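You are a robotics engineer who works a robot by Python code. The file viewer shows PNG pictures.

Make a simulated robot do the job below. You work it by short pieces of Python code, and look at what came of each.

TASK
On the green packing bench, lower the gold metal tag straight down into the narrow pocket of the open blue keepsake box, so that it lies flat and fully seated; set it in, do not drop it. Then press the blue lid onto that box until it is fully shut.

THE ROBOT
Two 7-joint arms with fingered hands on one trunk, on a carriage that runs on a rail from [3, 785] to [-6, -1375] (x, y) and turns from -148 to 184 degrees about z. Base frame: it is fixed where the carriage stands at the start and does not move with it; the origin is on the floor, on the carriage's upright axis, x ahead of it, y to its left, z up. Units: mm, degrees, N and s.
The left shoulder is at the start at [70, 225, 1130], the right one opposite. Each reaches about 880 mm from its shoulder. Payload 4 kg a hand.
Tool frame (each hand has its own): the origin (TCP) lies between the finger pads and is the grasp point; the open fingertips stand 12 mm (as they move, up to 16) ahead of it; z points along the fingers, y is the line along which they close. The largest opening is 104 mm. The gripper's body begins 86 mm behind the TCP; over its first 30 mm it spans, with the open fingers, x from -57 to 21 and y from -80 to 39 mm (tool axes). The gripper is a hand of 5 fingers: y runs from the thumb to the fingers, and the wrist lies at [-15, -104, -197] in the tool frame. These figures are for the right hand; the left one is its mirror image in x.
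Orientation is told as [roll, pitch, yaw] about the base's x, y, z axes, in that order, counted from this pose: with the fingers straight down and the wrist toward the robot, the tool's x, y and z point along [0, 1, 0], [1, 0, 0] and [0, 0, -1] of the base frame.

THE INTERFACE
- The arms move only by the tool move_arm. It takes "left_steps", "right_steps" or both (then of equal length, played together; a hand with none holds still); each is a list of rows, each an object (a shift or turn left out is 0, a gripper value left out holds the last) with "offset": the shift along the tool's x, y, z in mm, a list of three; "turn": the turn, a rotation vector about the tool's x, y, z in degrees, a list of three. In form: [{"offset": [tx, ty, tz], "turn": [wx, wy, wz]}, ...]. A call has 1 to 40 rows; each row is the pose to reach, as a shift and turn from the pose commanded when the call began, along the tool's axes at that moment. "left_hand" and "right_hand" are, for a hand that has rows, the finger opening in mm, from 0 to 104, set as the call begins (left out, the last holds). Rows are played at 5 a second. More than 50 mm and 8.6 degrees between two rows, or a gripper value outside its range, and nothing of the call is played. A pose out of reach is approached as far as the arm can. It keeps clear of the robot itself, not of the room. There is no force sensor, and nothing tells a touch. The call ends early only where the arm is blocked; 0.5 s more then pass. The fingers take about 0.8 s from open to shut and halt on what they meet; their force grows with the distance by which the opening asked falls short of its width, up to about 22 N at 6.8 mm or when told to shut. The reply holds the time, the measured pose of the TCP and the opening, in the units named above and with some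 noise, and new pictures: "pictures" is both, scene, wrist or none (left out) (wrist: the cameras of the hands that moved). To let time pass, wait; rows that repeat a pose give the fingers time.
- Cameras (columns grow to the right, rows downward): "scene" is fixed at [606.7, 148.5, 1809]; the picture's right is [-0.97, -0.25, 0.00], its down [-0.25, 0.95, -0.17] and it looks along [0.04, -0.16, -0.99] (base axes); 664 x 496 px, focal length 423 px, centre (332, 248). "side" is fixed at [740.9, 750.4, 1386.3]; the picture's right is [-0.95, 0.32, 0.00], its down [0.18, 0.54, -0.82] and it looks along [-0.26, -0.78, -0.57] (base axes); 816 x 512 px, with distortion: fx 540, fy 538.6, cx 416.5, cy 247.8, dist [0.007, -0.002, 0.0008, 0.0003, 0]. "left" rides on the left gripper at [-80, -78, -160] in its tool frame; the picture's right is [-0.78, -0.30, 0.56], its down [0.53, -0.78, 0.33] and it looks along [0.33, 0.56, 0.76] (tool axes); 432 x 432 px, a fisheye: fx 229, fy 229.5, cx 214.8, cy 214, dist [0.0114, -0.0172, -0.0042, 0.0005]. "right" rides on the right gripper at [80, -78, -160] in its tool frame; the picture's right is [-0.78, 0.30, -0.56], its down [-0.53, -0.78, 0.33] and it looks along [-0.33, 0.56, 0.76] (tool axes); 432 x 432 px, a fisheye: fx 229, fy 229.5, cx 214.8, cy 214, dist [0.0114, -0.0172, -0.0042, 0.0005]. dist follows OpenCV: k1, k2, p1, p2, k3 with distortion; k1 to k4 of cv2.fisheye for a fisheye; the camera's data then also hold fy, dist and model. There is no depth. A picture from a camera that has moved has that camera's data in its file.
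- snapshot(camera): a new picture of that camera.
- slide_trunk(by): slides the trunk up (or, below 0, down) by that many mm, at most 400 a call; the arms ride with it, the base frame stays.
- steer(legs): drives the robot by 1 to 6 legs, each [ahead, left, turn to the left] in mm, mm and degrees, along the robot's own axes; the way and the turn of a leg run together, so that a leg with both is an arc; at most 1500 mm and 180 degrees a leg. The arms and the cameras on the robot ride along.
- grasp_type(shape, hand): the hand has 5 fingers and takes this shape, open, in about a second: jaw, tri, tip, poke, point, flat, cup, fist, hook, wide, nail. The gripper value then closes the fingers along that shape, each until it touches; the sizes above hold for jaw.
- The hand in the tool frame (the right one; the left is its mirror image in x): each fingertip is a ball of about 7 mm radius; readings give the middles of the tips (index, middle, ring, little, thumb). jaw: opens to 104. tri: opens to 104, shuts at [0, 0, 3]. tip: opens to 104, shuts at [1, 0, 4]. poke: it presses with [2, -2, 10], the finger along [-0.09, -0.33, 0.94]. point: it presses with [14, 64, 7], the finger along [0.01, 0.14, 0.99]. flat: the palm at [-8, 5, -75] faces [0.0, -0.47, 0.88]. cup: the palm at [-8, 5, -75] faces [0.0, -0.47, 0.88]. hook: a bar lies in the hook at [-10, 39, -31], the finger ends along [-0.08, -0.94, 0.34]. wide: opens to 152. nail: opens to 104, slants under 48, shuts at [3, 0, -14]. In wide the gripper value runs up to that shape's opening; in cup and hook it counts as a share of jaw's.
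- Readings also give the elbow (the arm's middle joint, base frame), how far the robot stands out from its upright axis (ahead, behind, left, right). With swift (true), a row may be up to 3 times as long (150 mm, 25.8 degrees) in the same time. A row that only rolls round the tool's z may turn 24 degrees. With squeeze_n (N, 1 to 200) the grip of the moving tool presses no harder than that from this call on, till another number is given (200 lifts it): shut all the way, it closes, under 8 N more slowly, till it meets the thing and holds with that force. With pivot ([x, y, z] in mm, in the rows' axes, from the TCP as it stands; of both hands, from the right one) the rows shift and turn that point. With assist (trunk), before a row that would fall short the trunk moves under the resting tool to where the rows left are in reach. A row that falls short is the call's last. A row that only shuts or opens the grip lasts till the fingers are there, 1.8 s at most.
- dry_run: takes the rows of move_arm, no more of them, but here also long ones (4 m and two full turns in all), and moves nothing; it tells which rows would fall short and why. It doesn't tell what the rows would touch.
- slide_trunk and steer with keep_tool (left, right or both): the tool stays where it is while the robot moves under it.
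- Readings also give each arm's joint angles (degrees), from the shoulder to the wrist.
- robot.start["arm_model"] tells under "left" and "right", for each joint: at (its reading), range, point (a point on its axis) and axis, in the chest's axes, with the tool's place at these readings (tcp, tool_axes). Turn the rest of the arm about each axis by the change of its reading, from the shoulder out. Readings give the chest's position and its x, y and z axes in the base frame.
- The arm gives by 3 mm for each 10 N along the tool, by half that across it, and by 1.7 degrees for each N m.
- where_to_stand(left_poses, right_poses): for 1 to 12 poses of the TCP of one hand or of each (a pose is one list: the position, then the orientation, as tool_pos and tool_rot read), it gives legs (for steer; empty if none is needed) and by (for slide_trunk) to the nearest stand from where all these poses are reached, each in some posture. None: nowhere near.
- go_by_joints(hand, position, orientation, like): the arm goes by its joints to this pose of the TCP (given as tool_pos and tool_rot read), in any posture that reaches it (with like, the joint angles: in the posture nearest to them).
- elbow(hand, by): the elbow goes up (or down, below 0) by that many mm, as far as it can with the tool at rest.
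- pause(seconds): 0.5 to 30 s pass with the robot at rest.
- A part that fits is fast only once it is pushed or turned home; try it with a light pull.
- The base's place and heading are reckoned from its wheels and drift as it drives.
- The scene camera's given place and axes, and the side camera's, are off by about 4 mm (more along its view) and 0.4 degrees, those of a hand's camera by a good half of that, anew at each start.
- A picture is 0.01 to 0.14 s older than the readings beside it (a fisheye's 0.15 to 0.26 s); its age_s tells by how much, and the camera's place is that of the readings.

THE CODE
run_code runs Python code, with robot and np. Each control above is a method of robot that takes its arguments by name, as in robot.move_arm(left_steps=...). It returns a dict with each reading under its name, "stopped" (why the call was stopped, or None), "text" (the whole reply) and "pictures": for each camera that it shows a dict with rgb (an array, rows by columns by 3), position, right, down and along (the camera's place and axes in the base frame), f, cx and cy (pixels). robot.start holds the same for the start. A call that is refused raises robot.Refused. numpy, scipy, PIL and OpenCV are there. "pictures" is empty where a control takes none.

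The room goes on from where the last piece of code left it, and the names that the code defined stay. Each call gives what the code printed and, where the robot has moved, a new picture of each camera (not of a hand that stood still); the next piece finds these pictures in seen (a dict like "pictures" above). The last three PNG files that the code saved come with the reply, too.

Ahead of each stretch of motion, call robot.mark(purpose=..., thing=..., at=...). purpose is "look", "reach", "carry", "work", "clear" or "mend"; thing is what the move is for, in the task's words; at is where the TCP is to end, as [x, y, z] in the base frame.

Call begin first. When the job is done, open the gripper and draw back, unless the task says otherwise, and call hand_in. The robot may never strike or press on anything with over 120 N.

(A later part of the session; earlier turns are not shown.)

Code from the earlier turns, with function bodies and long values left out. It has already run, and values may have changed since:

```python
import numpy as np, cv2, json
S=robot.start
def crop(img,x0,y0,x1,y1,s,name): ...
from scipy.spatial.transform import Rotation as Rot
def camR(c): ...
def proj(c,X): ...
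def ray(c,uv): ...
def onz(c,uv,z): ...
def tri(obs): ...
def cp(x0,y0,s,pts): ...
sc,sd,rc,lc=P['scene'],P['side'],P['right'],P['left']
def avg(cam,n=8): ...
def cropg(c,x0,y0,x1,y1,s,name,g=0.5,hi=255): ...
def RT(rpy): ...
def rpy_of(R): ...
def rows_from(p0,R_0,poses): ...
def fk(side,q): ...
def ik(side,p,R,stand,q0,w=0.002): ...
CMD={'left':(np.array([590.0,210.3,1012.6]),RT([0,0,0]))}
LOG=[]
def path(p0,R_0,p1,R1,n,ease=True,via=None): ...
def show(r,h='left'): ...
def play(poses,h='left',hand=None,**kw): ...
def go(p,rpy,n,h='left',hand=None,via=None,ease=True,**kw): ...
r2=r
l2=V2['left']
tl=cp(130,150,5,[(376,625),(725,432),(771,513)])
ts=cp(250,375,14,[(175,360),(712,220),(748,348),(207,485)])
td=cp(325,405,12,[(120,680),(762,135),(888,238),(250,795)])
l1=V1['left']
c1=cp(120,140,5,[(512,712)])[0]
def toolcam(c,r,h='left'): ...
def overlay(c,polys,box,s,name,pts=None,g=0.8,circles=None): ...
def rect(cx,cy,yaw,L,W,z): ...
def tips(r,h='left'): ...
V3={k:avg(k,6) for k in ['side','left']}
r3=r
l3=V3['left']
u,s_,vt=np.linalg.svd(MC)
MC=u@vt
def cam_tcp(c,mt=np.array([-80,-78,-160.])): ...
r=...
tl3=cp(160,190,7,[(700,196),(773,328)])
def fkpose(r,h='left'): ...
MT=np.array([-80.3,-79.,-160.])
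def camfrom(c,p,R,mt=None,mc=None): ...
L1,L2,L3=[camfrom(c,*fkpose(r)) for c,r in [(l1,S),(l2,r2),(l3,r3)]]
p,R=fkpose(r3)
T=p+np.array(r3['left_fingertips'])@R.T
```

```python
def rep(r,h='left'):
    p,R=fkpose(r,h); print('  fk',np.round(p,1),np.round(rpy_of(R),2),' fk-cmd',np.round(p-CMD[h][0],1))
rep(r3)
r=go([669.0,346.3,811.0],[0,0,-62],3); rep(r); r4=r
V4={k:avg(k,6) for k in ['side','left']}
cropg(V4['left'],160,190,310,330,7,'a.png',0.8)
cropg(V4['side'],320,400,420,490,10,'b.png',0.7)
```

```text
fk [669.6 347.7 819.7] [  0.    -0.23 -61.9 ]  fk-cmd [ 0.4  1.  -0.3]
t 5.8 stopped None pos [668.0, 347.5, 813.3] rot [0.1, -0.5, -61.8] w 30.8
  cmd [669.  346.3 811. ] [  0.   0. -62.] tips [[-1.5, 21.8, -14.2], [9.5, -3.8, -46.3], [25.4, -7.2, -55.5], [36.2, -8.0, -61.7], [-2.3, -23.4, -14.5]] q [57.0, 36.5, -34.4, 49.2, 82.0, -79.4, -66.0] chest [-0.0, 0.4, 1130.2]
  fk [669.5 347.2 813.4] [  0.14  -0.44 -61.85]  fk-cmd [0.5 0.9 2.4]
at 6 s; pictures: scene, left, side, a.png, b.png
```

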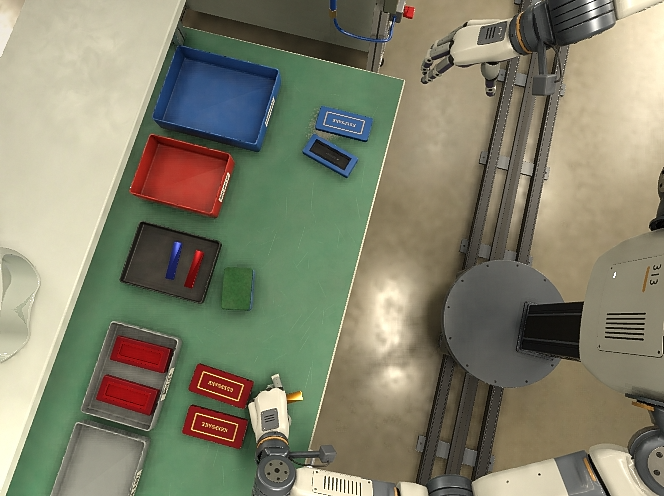

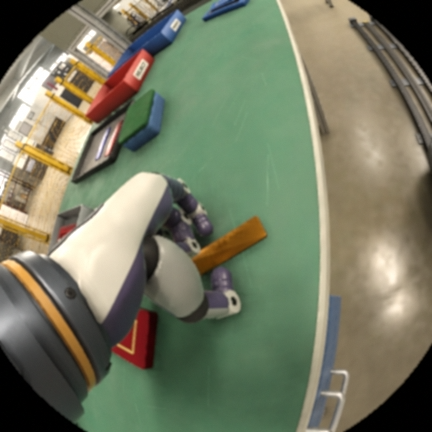

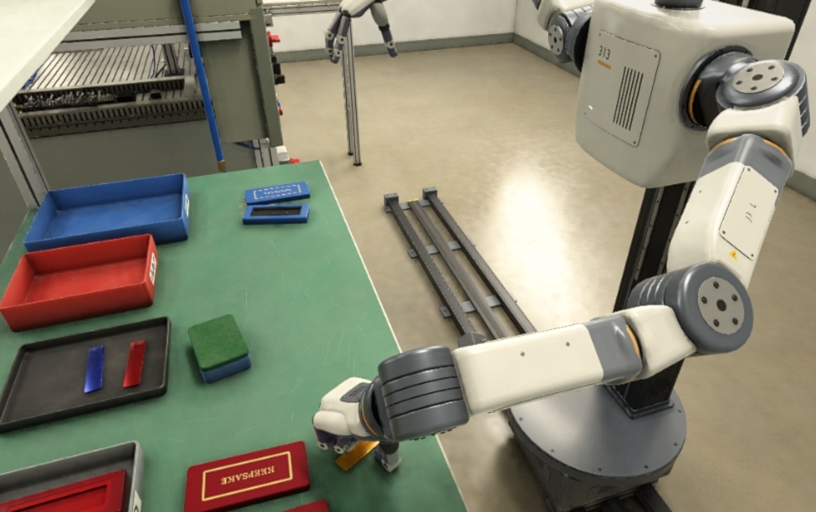

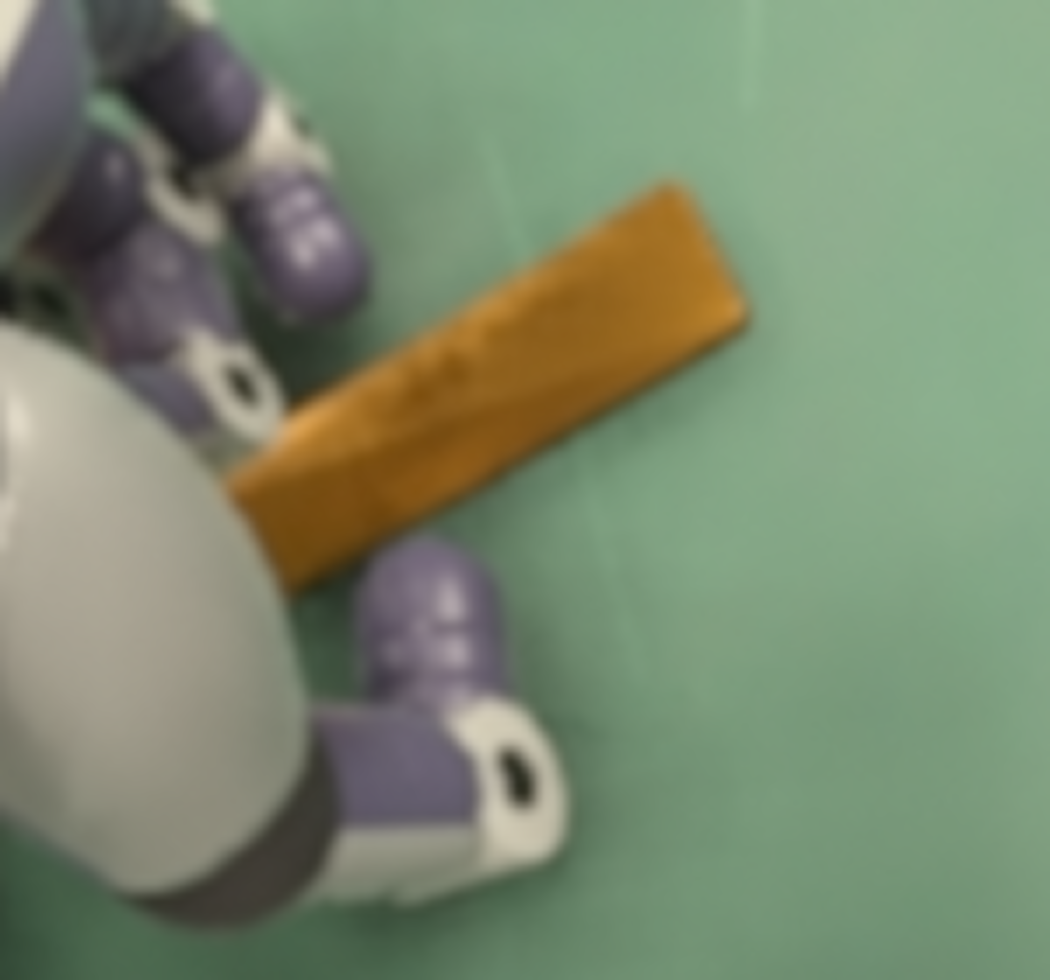

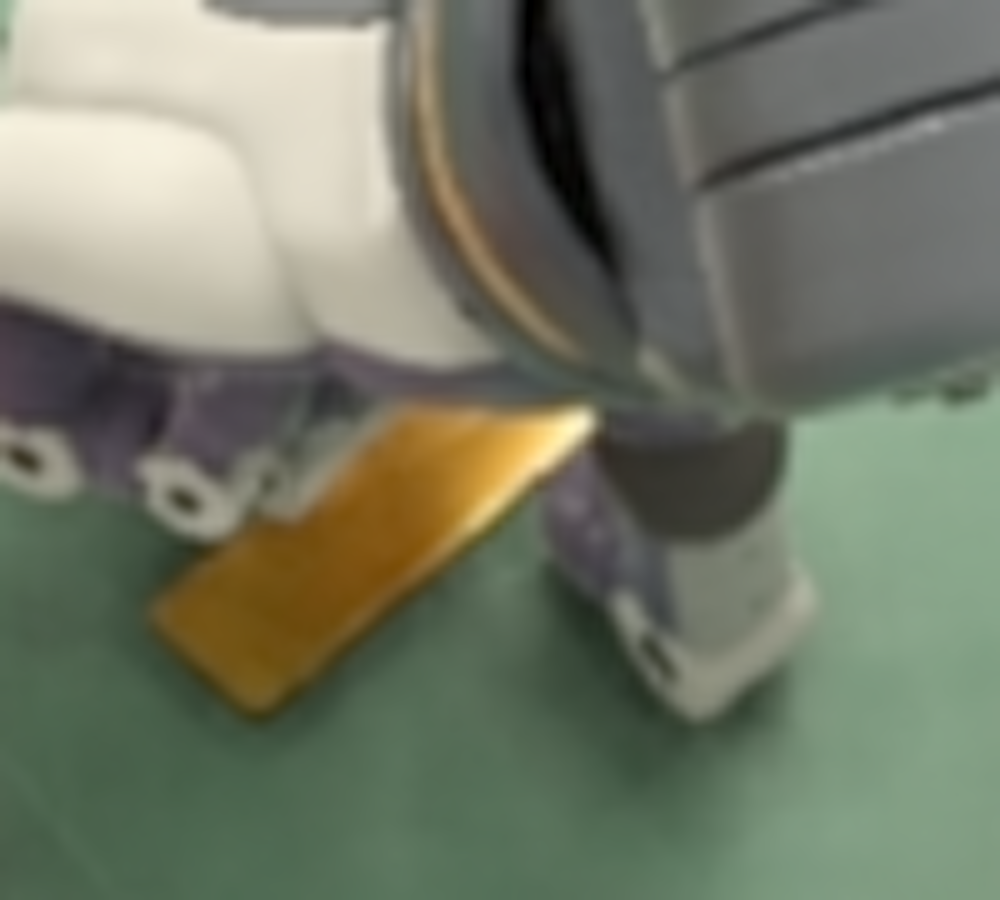

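```python
r=go([669.0,346.3,812.6],[0,0,-62],1,hand=0,squeeze_n=5) if False else play([(np.array([669.0,346.3,812.6]),RT([0,0,-62]))]*5,hand=0,squeeze_n=5)
rep(r); r5=r
V5={k:avg(k,6) for k in ['side','left']}
cropg(V5['left'],160,190,310,330,7,'a.png',0.8)
cropg(V5['side'],320,400,420,490,10,'b.png',0.7)
```

```text
t 7.3 stopped None pos [667.7, 347.8, 813.8] rot [0.1, -0.2, -61.9] w 14.4
  cmd [669.  346.3 812.6] [  0.   0. -62.] tips [[-3.3, 14.4, -12.8], [8.9, -4.0, -51.4], [25.1, -7.2, -60.0], [36.2, -6.7, -66.3], [-3.2, -17.0, -14.5]] q [57.1, 36.5, -34.5, 49.3, 81.9, -79.6, -65.9] chest [0.1, 0.5, 1130.1]
  fk [669.2 347.  813.9] [  0.11  -0.25 -61.99]  fk-cmd [0.2 0.7 1.3]
at 7 s; pictures: scene, left, side, a.png, b.png
```

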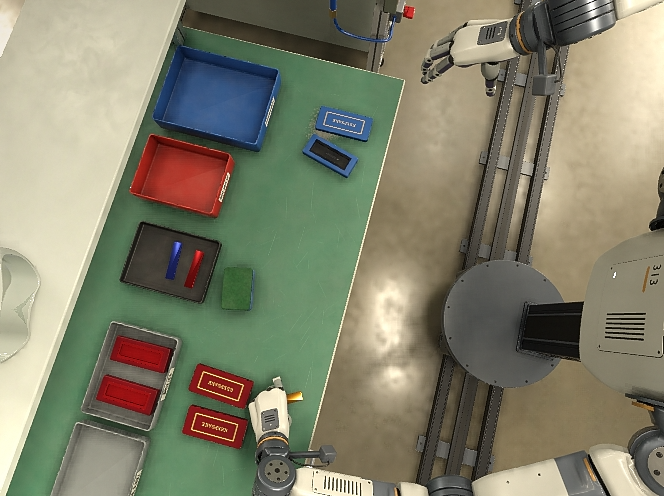

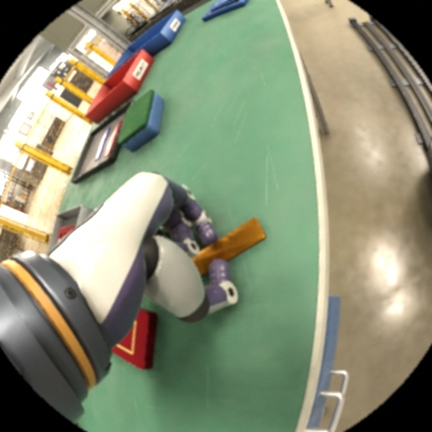

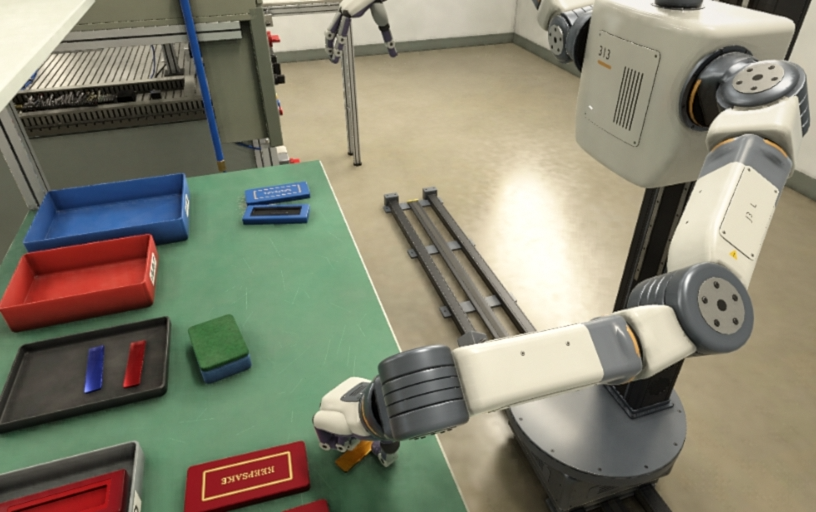

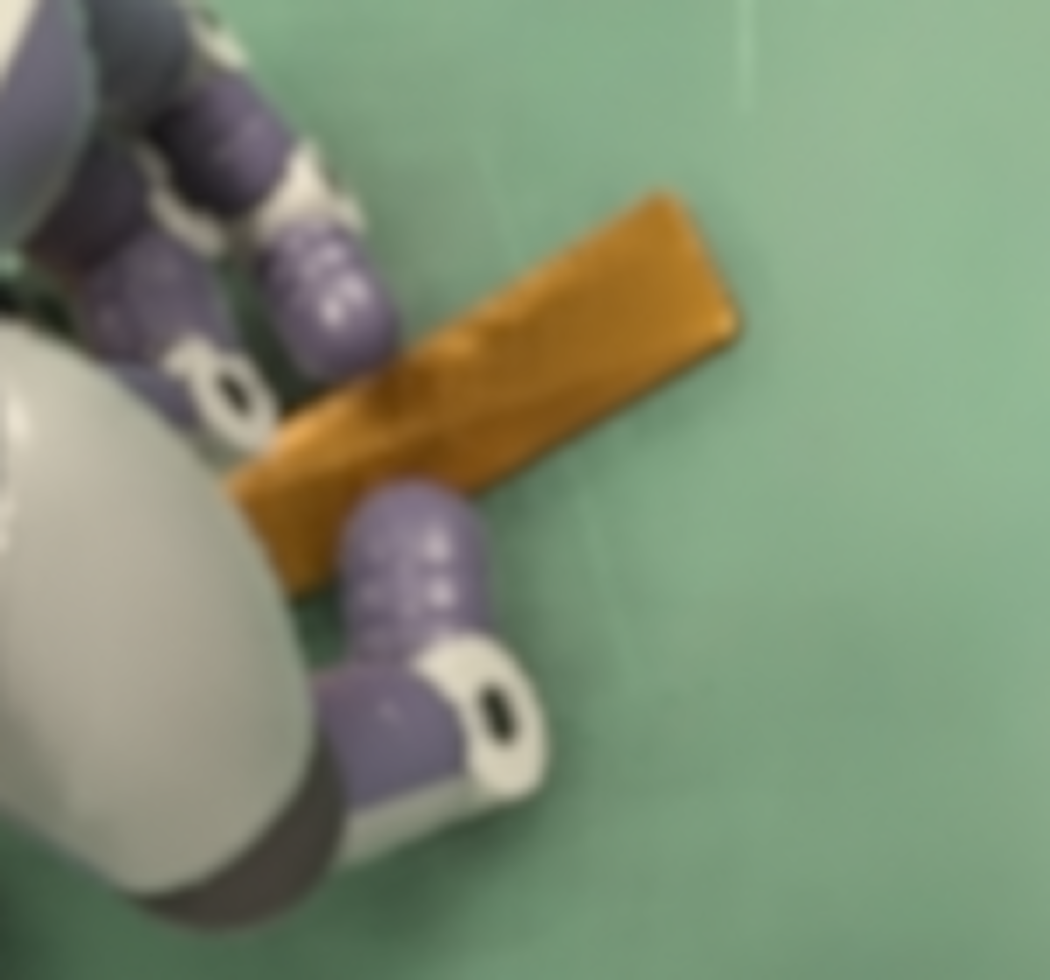

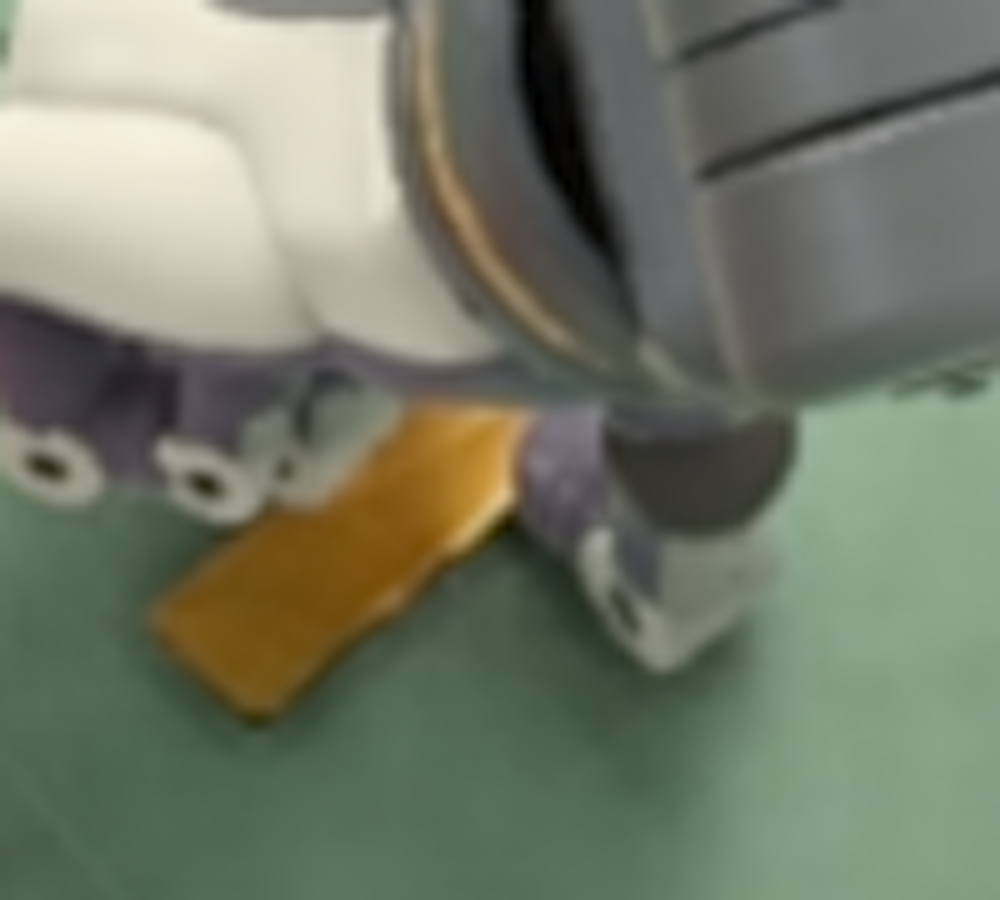

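```python
print('sponge',tri([(sc,np.array([252,310.])),(sd,np.array([249,353.]))]),tri([(sc,np.array([252,268.])),(sd,np.array([232,314.]))]))
robot.mark(purpose='carry',thing='gold metal tag',at=[712,-232,820])
r=play([(np.array([669.0,346.3,812.6+z]),RT([0,0,-62])) for z in (5,13,21,29,37,45,53,61,67)])
rep(r); r6=r
V6={k:avg(k,6) for k in ['side','left']}
cropg(V6['left'],160,190,310,330,7,'a.png',0.8)
cropg(V6['side'],310,370,420,480,9,'b.png',0.7)
```

```text
sponge (array([789.34, 171.66, 843.32]), [[-0.8, -0.3], [1.5, -0.1]]) (array([811.66,  80.43, 844.6 ]), [[1.0, 0.3], [-1.6, -0.0]])
t 9.5 stopped None pos [668.4, 347.2, 880.0] rot [0.1, -0.3, -61.9] w 13.9
  cmd [669.  346.3 879.6] [  0.   0. -62.] tips [[-3.3, 14.4, -12.8], [8.8, -2.8, -57.1], [24.4, -6.2, -64.0], [36.5, -5.7, -68.8], [-2.6, -15.7, -15.1]] q [61.4, 38.4, -33.6, 54.0, 81.7, -85.3, -60.1] chest [0.2, 0.5, 1130.1]
  fk [668.4 347.4 880.4] [  0.14  -0.3  -61.89]  fk-cmd [-0.6  1.1  0.8]
at 10 s; pictures: scene, left, side, a.png, b.png
```

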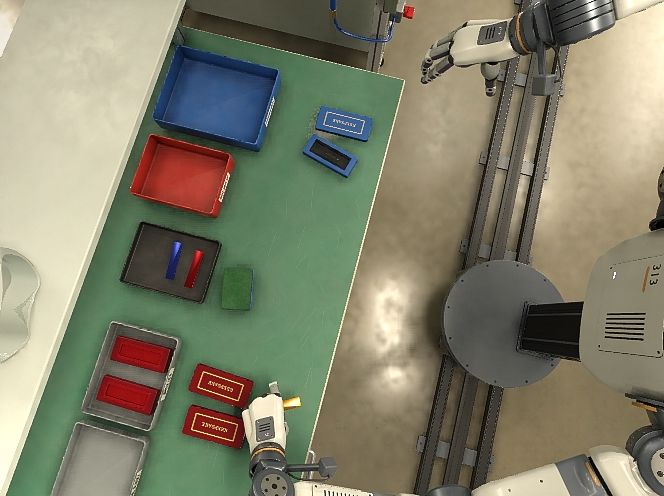

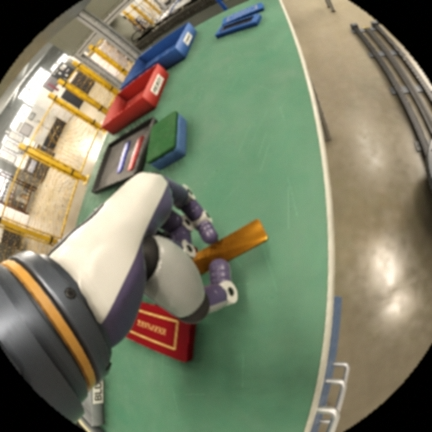

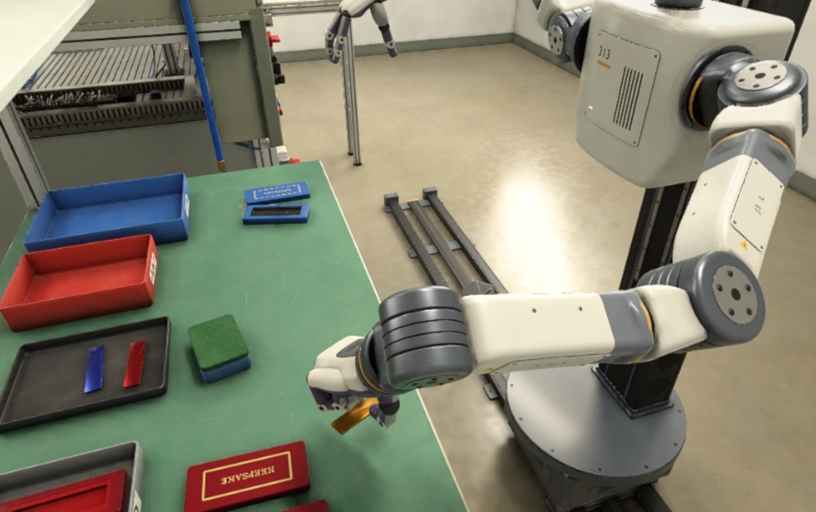

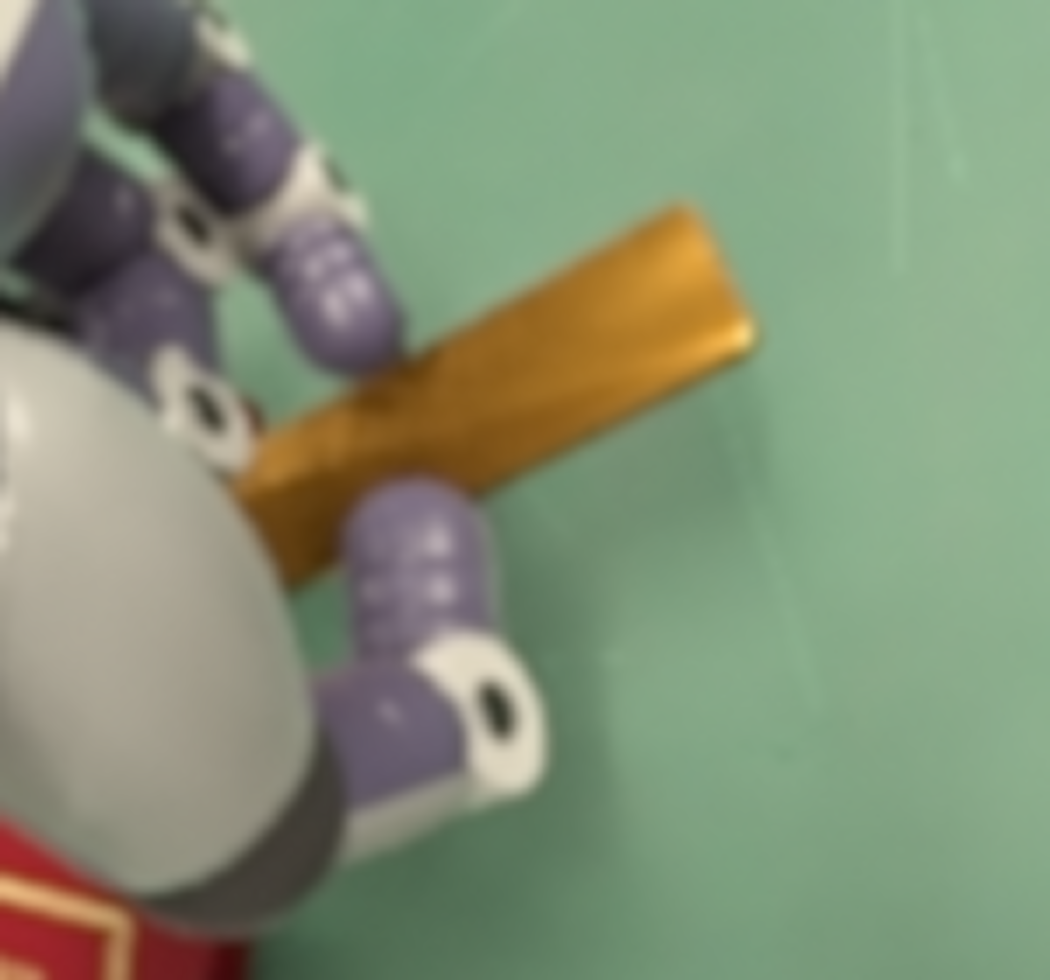

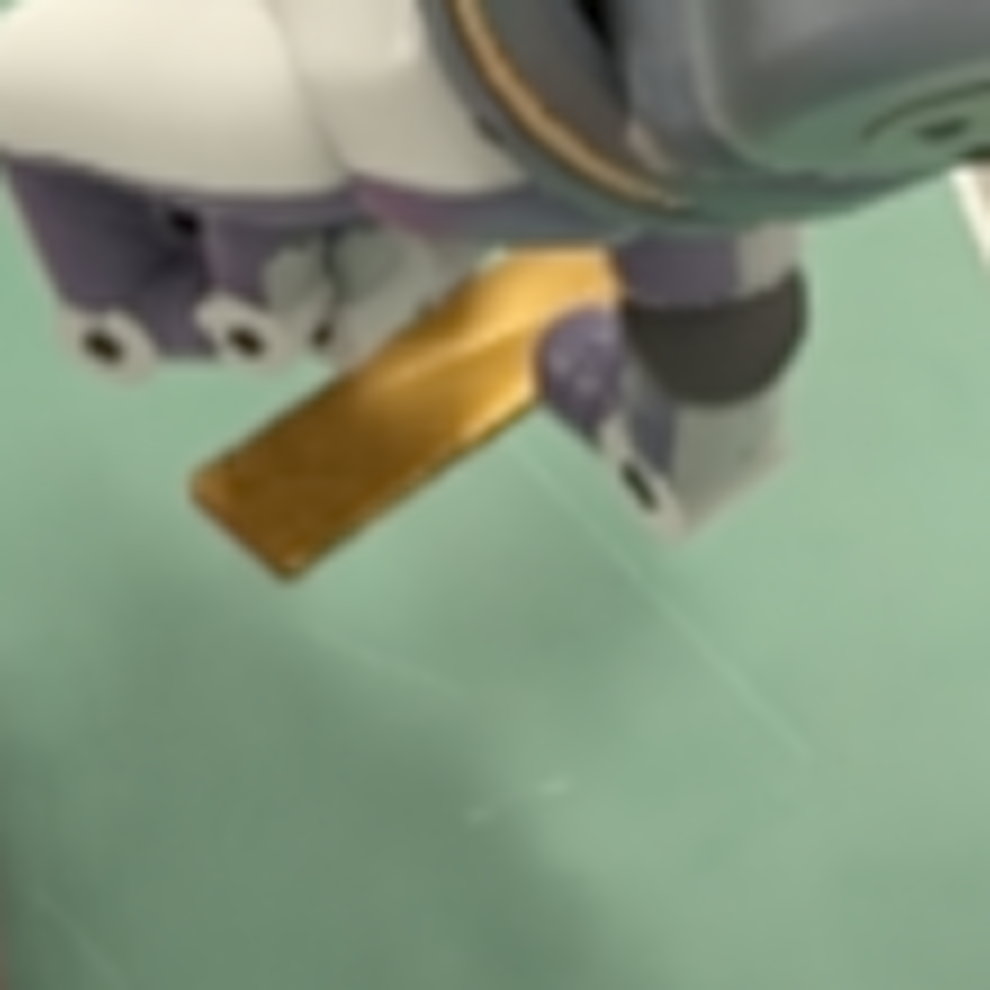

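```python
r=robot.steer(legs=[[0,0,-45]]); LOG.append(r); print(r['text']); r7=r
p,R=fkpose(r); print(p,rpy_of(R))
V7={k:avg(k,6) for k in ['side','left','scene']}
cropg(V7['left'],140,150,330,340,5,'a.png',0.7)
cropg(V7['side'],220,130,340,240,9,'b.png',0.7)
cropg(V7['scene'],280,90,400,200,9,'c.png',0.7)
```

```text
time_s: 12.1
left_tool_pos: [721.7, -214.5, 879.4]
left_tool_rot: [0.0, -0.2, -105.9]
left_width: 13.9
left_shape: nail
left_fingertips: [[-3.3, 14.4, -12.8], [8.8, -2.8, -57.1], [24.4, -6.2, -64.0], [36.5, -5.7, -68.8], [-2.6, -15.7, -15.1]]
left_joint angles: [61.4, 38.4, -33.7, 53.9, 81.7, -85.3, -60.2]
left_elbow: [527.5, 84.9, 1011.2]
right_tool_pos: [137.0, -565.6, 1101.7]
right_tool_rot: [0.0, 0.0, -44.0]
right_width: 103.6
right_shape: jaw
right_fingertips: [[6.1, 58.1, 2.9], [-10.8, 59.1, 4.0], [-27.5, 58.4, 0.5], [-43.3, 57.0, -18.9], [-0.2, -58.8, 1.8]]
right_joint angles: [-8.9, 124.8, 22.5, 117.9, 100.1, -54.6, 45.1]
right_elbow: [-261.7, -441.3, 1324.2]
trunk travel left (down, up): [-625.0, 315.0]
robot x, y, heading: [1.1, -1.3, -43.9]
stands out: [1194.0, 786.0, 813.0, 1239.0]
chest position: [0.6, 0.7, 1130.1]
chest axes: [[0.7193, -0.6947, -0.0001], [0.6947, 0.7193, -0.0004], [0.0003, 0.0002, 1.0]]
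[ 722.99 -212.59  879.52] [   0.11   -0.19 -105.84]
at 12 s; pictures: scene, right, left, side, a.png, b.png, c.png
```

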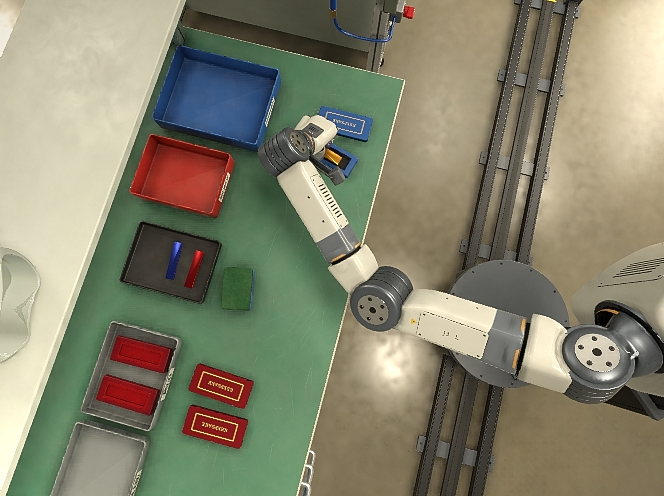

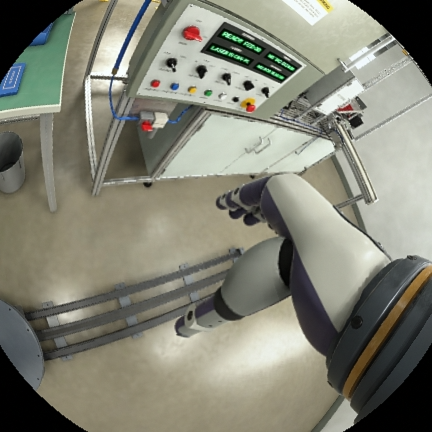

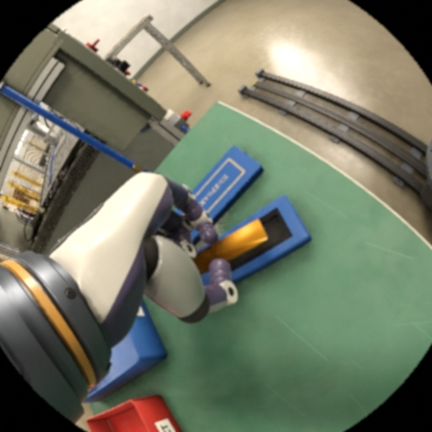

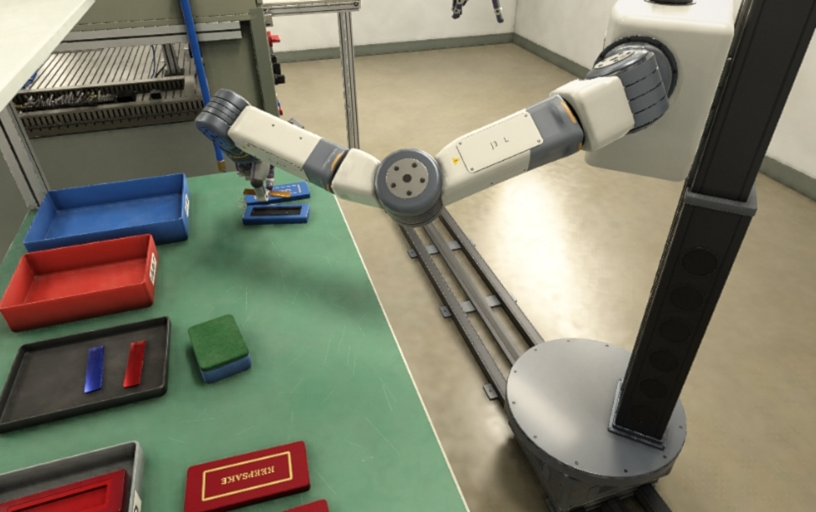

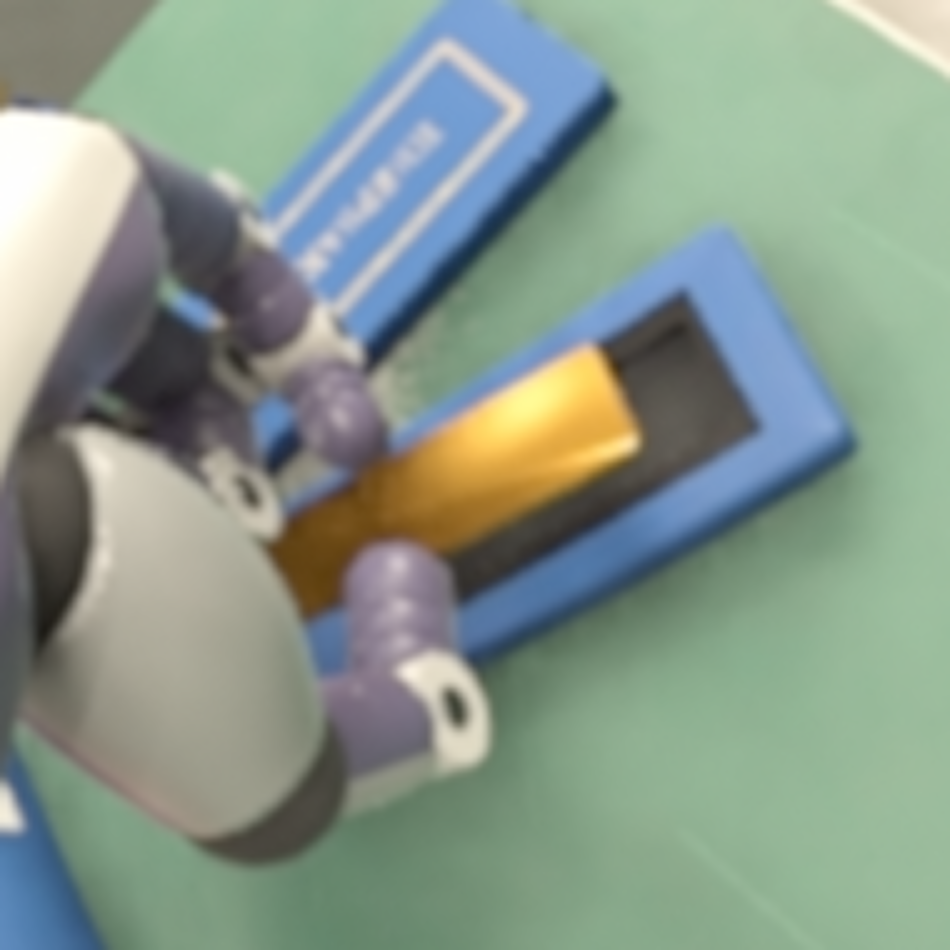

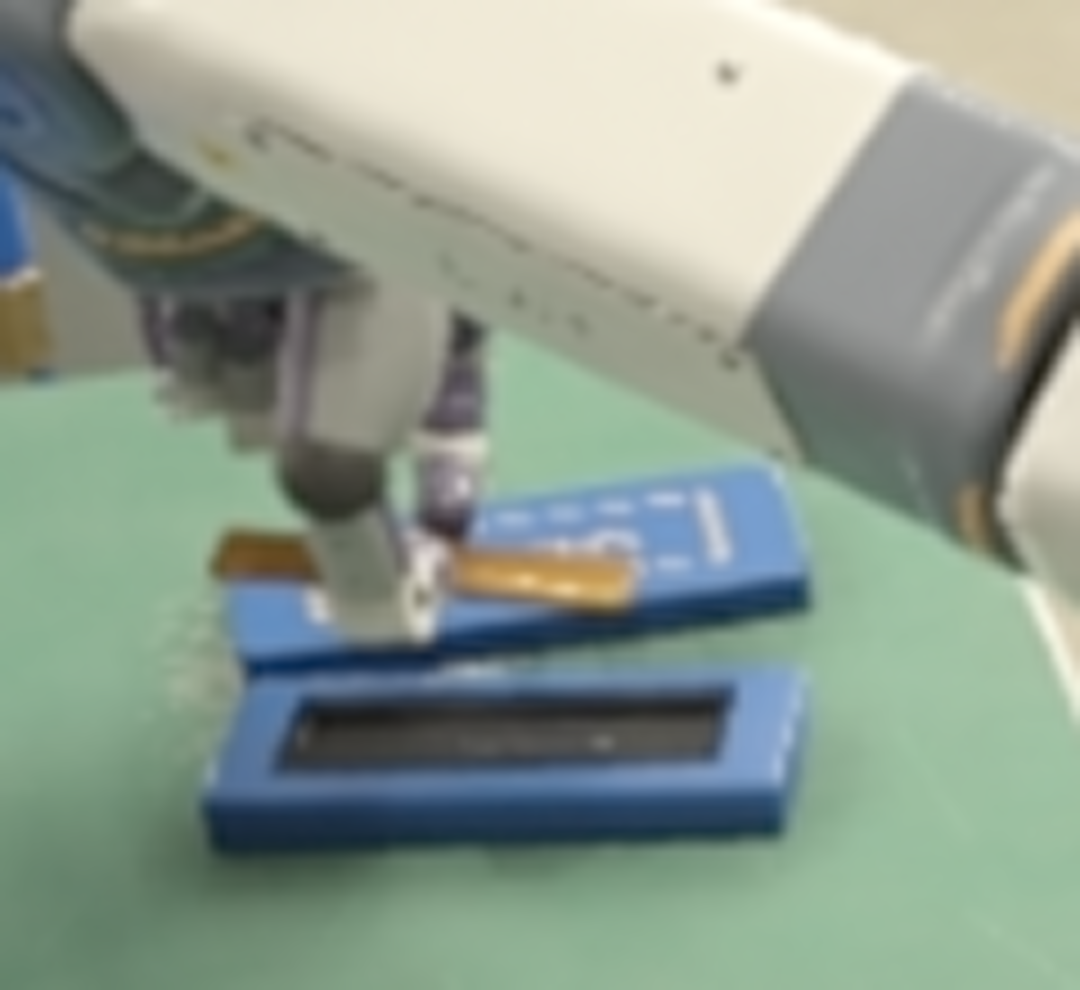

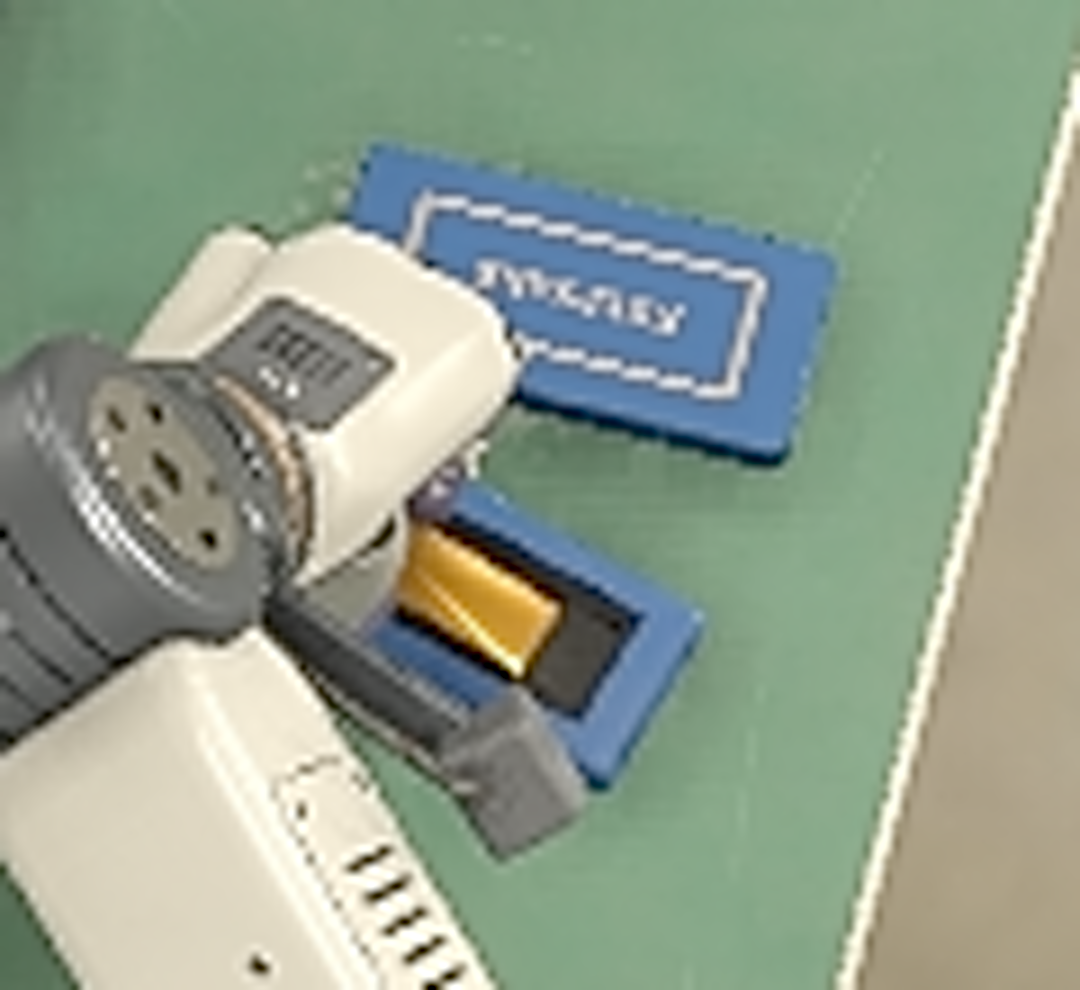

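```python
V7['left']=avg('left',16)
cropg(V7['left'],225,190,315,280,12,'a.png',1.0,120)
cropg(V7['left'],225,190,315,280,12,'b.png',1.0,255)
cropg(V7['side'],238,180,315,230,14,'c.png',0.8,200)
```

```text
at 12 s; pictures: a.png, b.png, c.png
```

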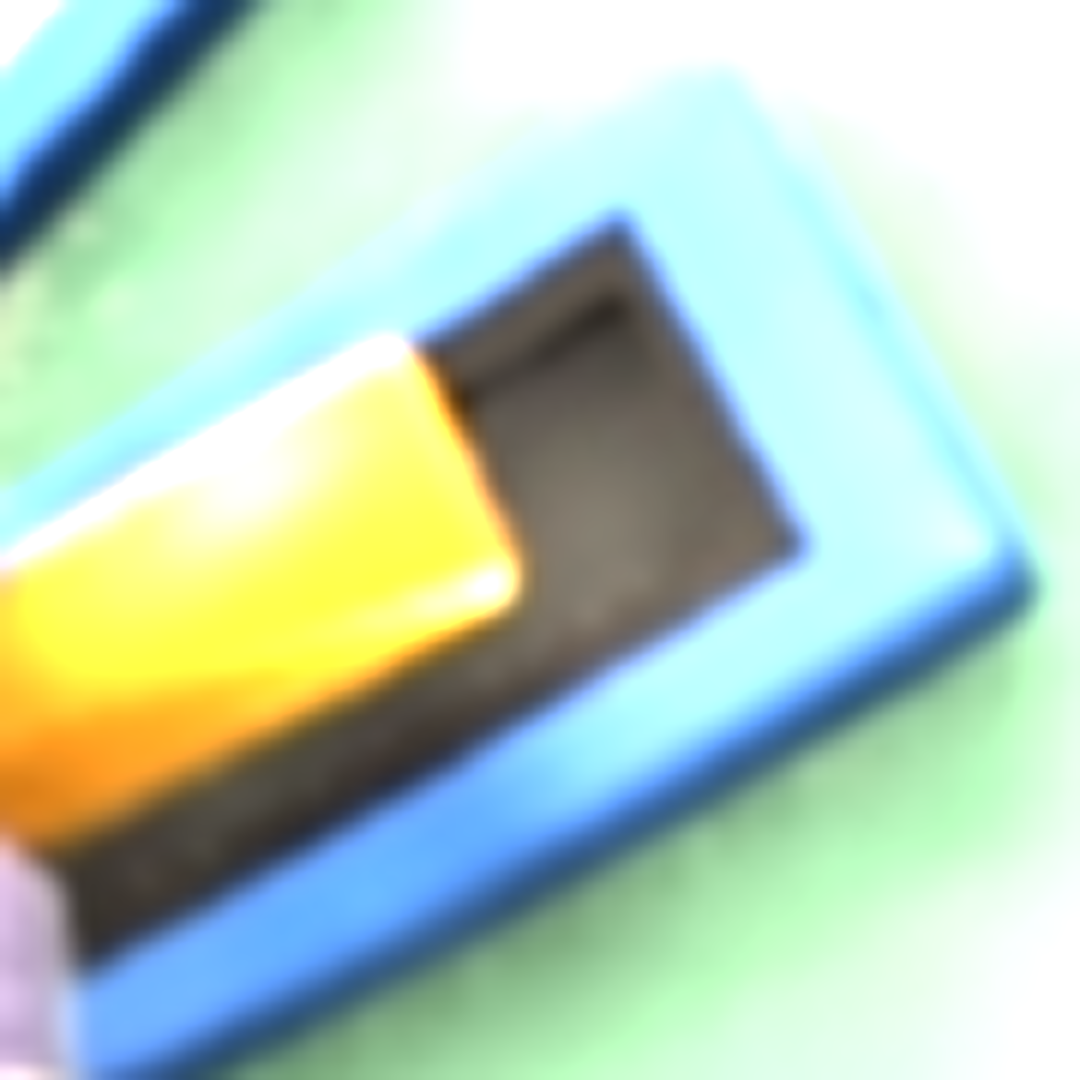

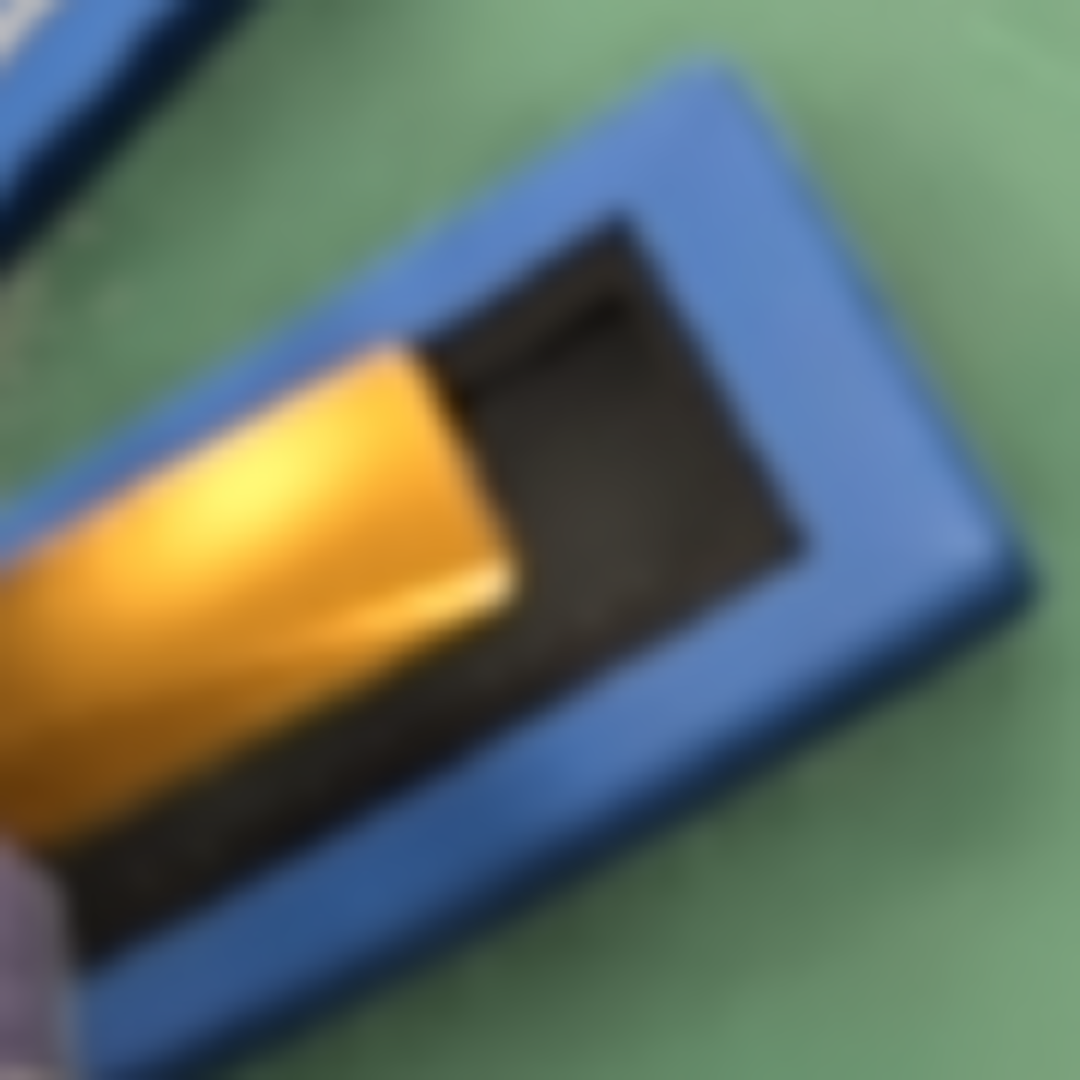

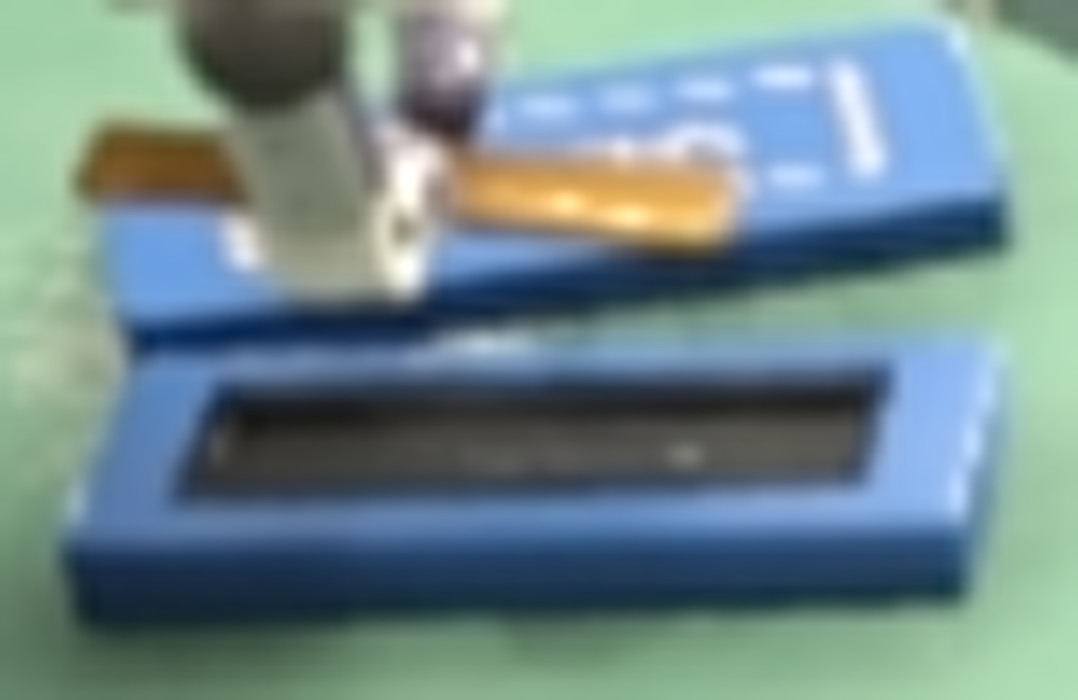

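```python
from scipy.ndimage import map_coordinates
from matplotlib.path import Path as MPath
```

```text
Traceback (most recent call last):
  File "code18", line 3, in <module>
    from matplotlib.path import Path as MPath
ModuleNotFoundError: No module named 'matplotlib'
at 12 s; pictures: none, as the robot has not moved
```

```python
from scipy.ndimage import map_coordinates
p,R=fkpose(r7); L7=camfrom(V7['left'],p,R)
pk=cp(225,190,12,[(625,210),(812,550)]); bx=cp(225,190,12,[(722,50),(1015,548)]); bb=cp(225,190,12,[(1040,595)])
for z in (831,833,835): print(z,[onz(L7,u,z) for u in pk],[onz(L7,u,z) for u in bx],np.linalg.norm(onz(L7,pk[0],z)-onz(L7,pk[1],z)),np.linalg.norm(onz(L7,bx[0],z)-onz(L7,bx[1],z)))
print(onz(L7,bb[0],818))
inn=cp(225,190,12,[(622,290),(628,315)]); print([onz(L7,u,832) for u in inn])
# tag in hand
tg_l=cp(225,190,12,[(405,332),(528,598)]); tg_d=cp(238,180,14,[(742,168),(728,250),(105,125),(75,192)]); tg_s=cp(280,90,9,[(568,603),(527,680)])
for i in range(2):
    X,e=tri([(L7,tg_l[i]),(V7['side'],tg_d[i]),(V7['scene'],tg_s[i])]); print(X,e,R.T@(X-p))
    X,e=tri([(V7['side'],tg_d[i]),(V7['scene'],tg_s[i])]); print('  fixed',X,e)
cropg(V7['left'],0,0,432,432,2.4,'a.png',0.9)
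```

```text
831 [array([ 658.52, -230.84,  831.  ]), array([ 668.24, -196.76,  831.  ])] [array([ 642.49, -234.5 ,  831.  ]), array([ 656.95, -184.3 ,  831.  ])] 35.44186749804679 52.24323879576103
833 [array([ 658.6 , -229.72,  833.  ]), array([ 668.23, -195.96,  833.  ])] [array([ 642.73, -233.34,  833.  ]), array([ 657.05, -183.62,  833.  ])] 35.1012359912575 51.74112944298683
835 [array([ 658.68, -228.59,  835.  ]), array([ 668.22, -195.17,  835.  ])] [array([ 642.97, -232.19,  835.  ]), array([ 657.15, -182.95,  835.  ])] 34.760604484468224 51.23902009021263
[ 657.68 -184.25  818.  ]
[array([ 663.73, -225.19,  832.  ]), array([ 664.92, -223.14,  832.  ])]
[ 676.65 -217.05  874.7 ] [[-3.1, -3.5], [0.5, 0.5], [-0.8, 1.2]] [-43.38  16.92   4.79]
  fixed [ 676.45 -220.74  873.88] [[0.4, 0.0], [-0.3, -0.1]]
[ 682.13 -194.48  875.19] [[-1.5, -3.7], [0.2, 0.2], [-0.9, 0.9]] [-44.27  -6.29   4.22]
  fixed [ 681.5  -197.91  873.65] [[0.4, 0.0], [-0.3, -0.1]]
at 12 s; pictures: a.png
```

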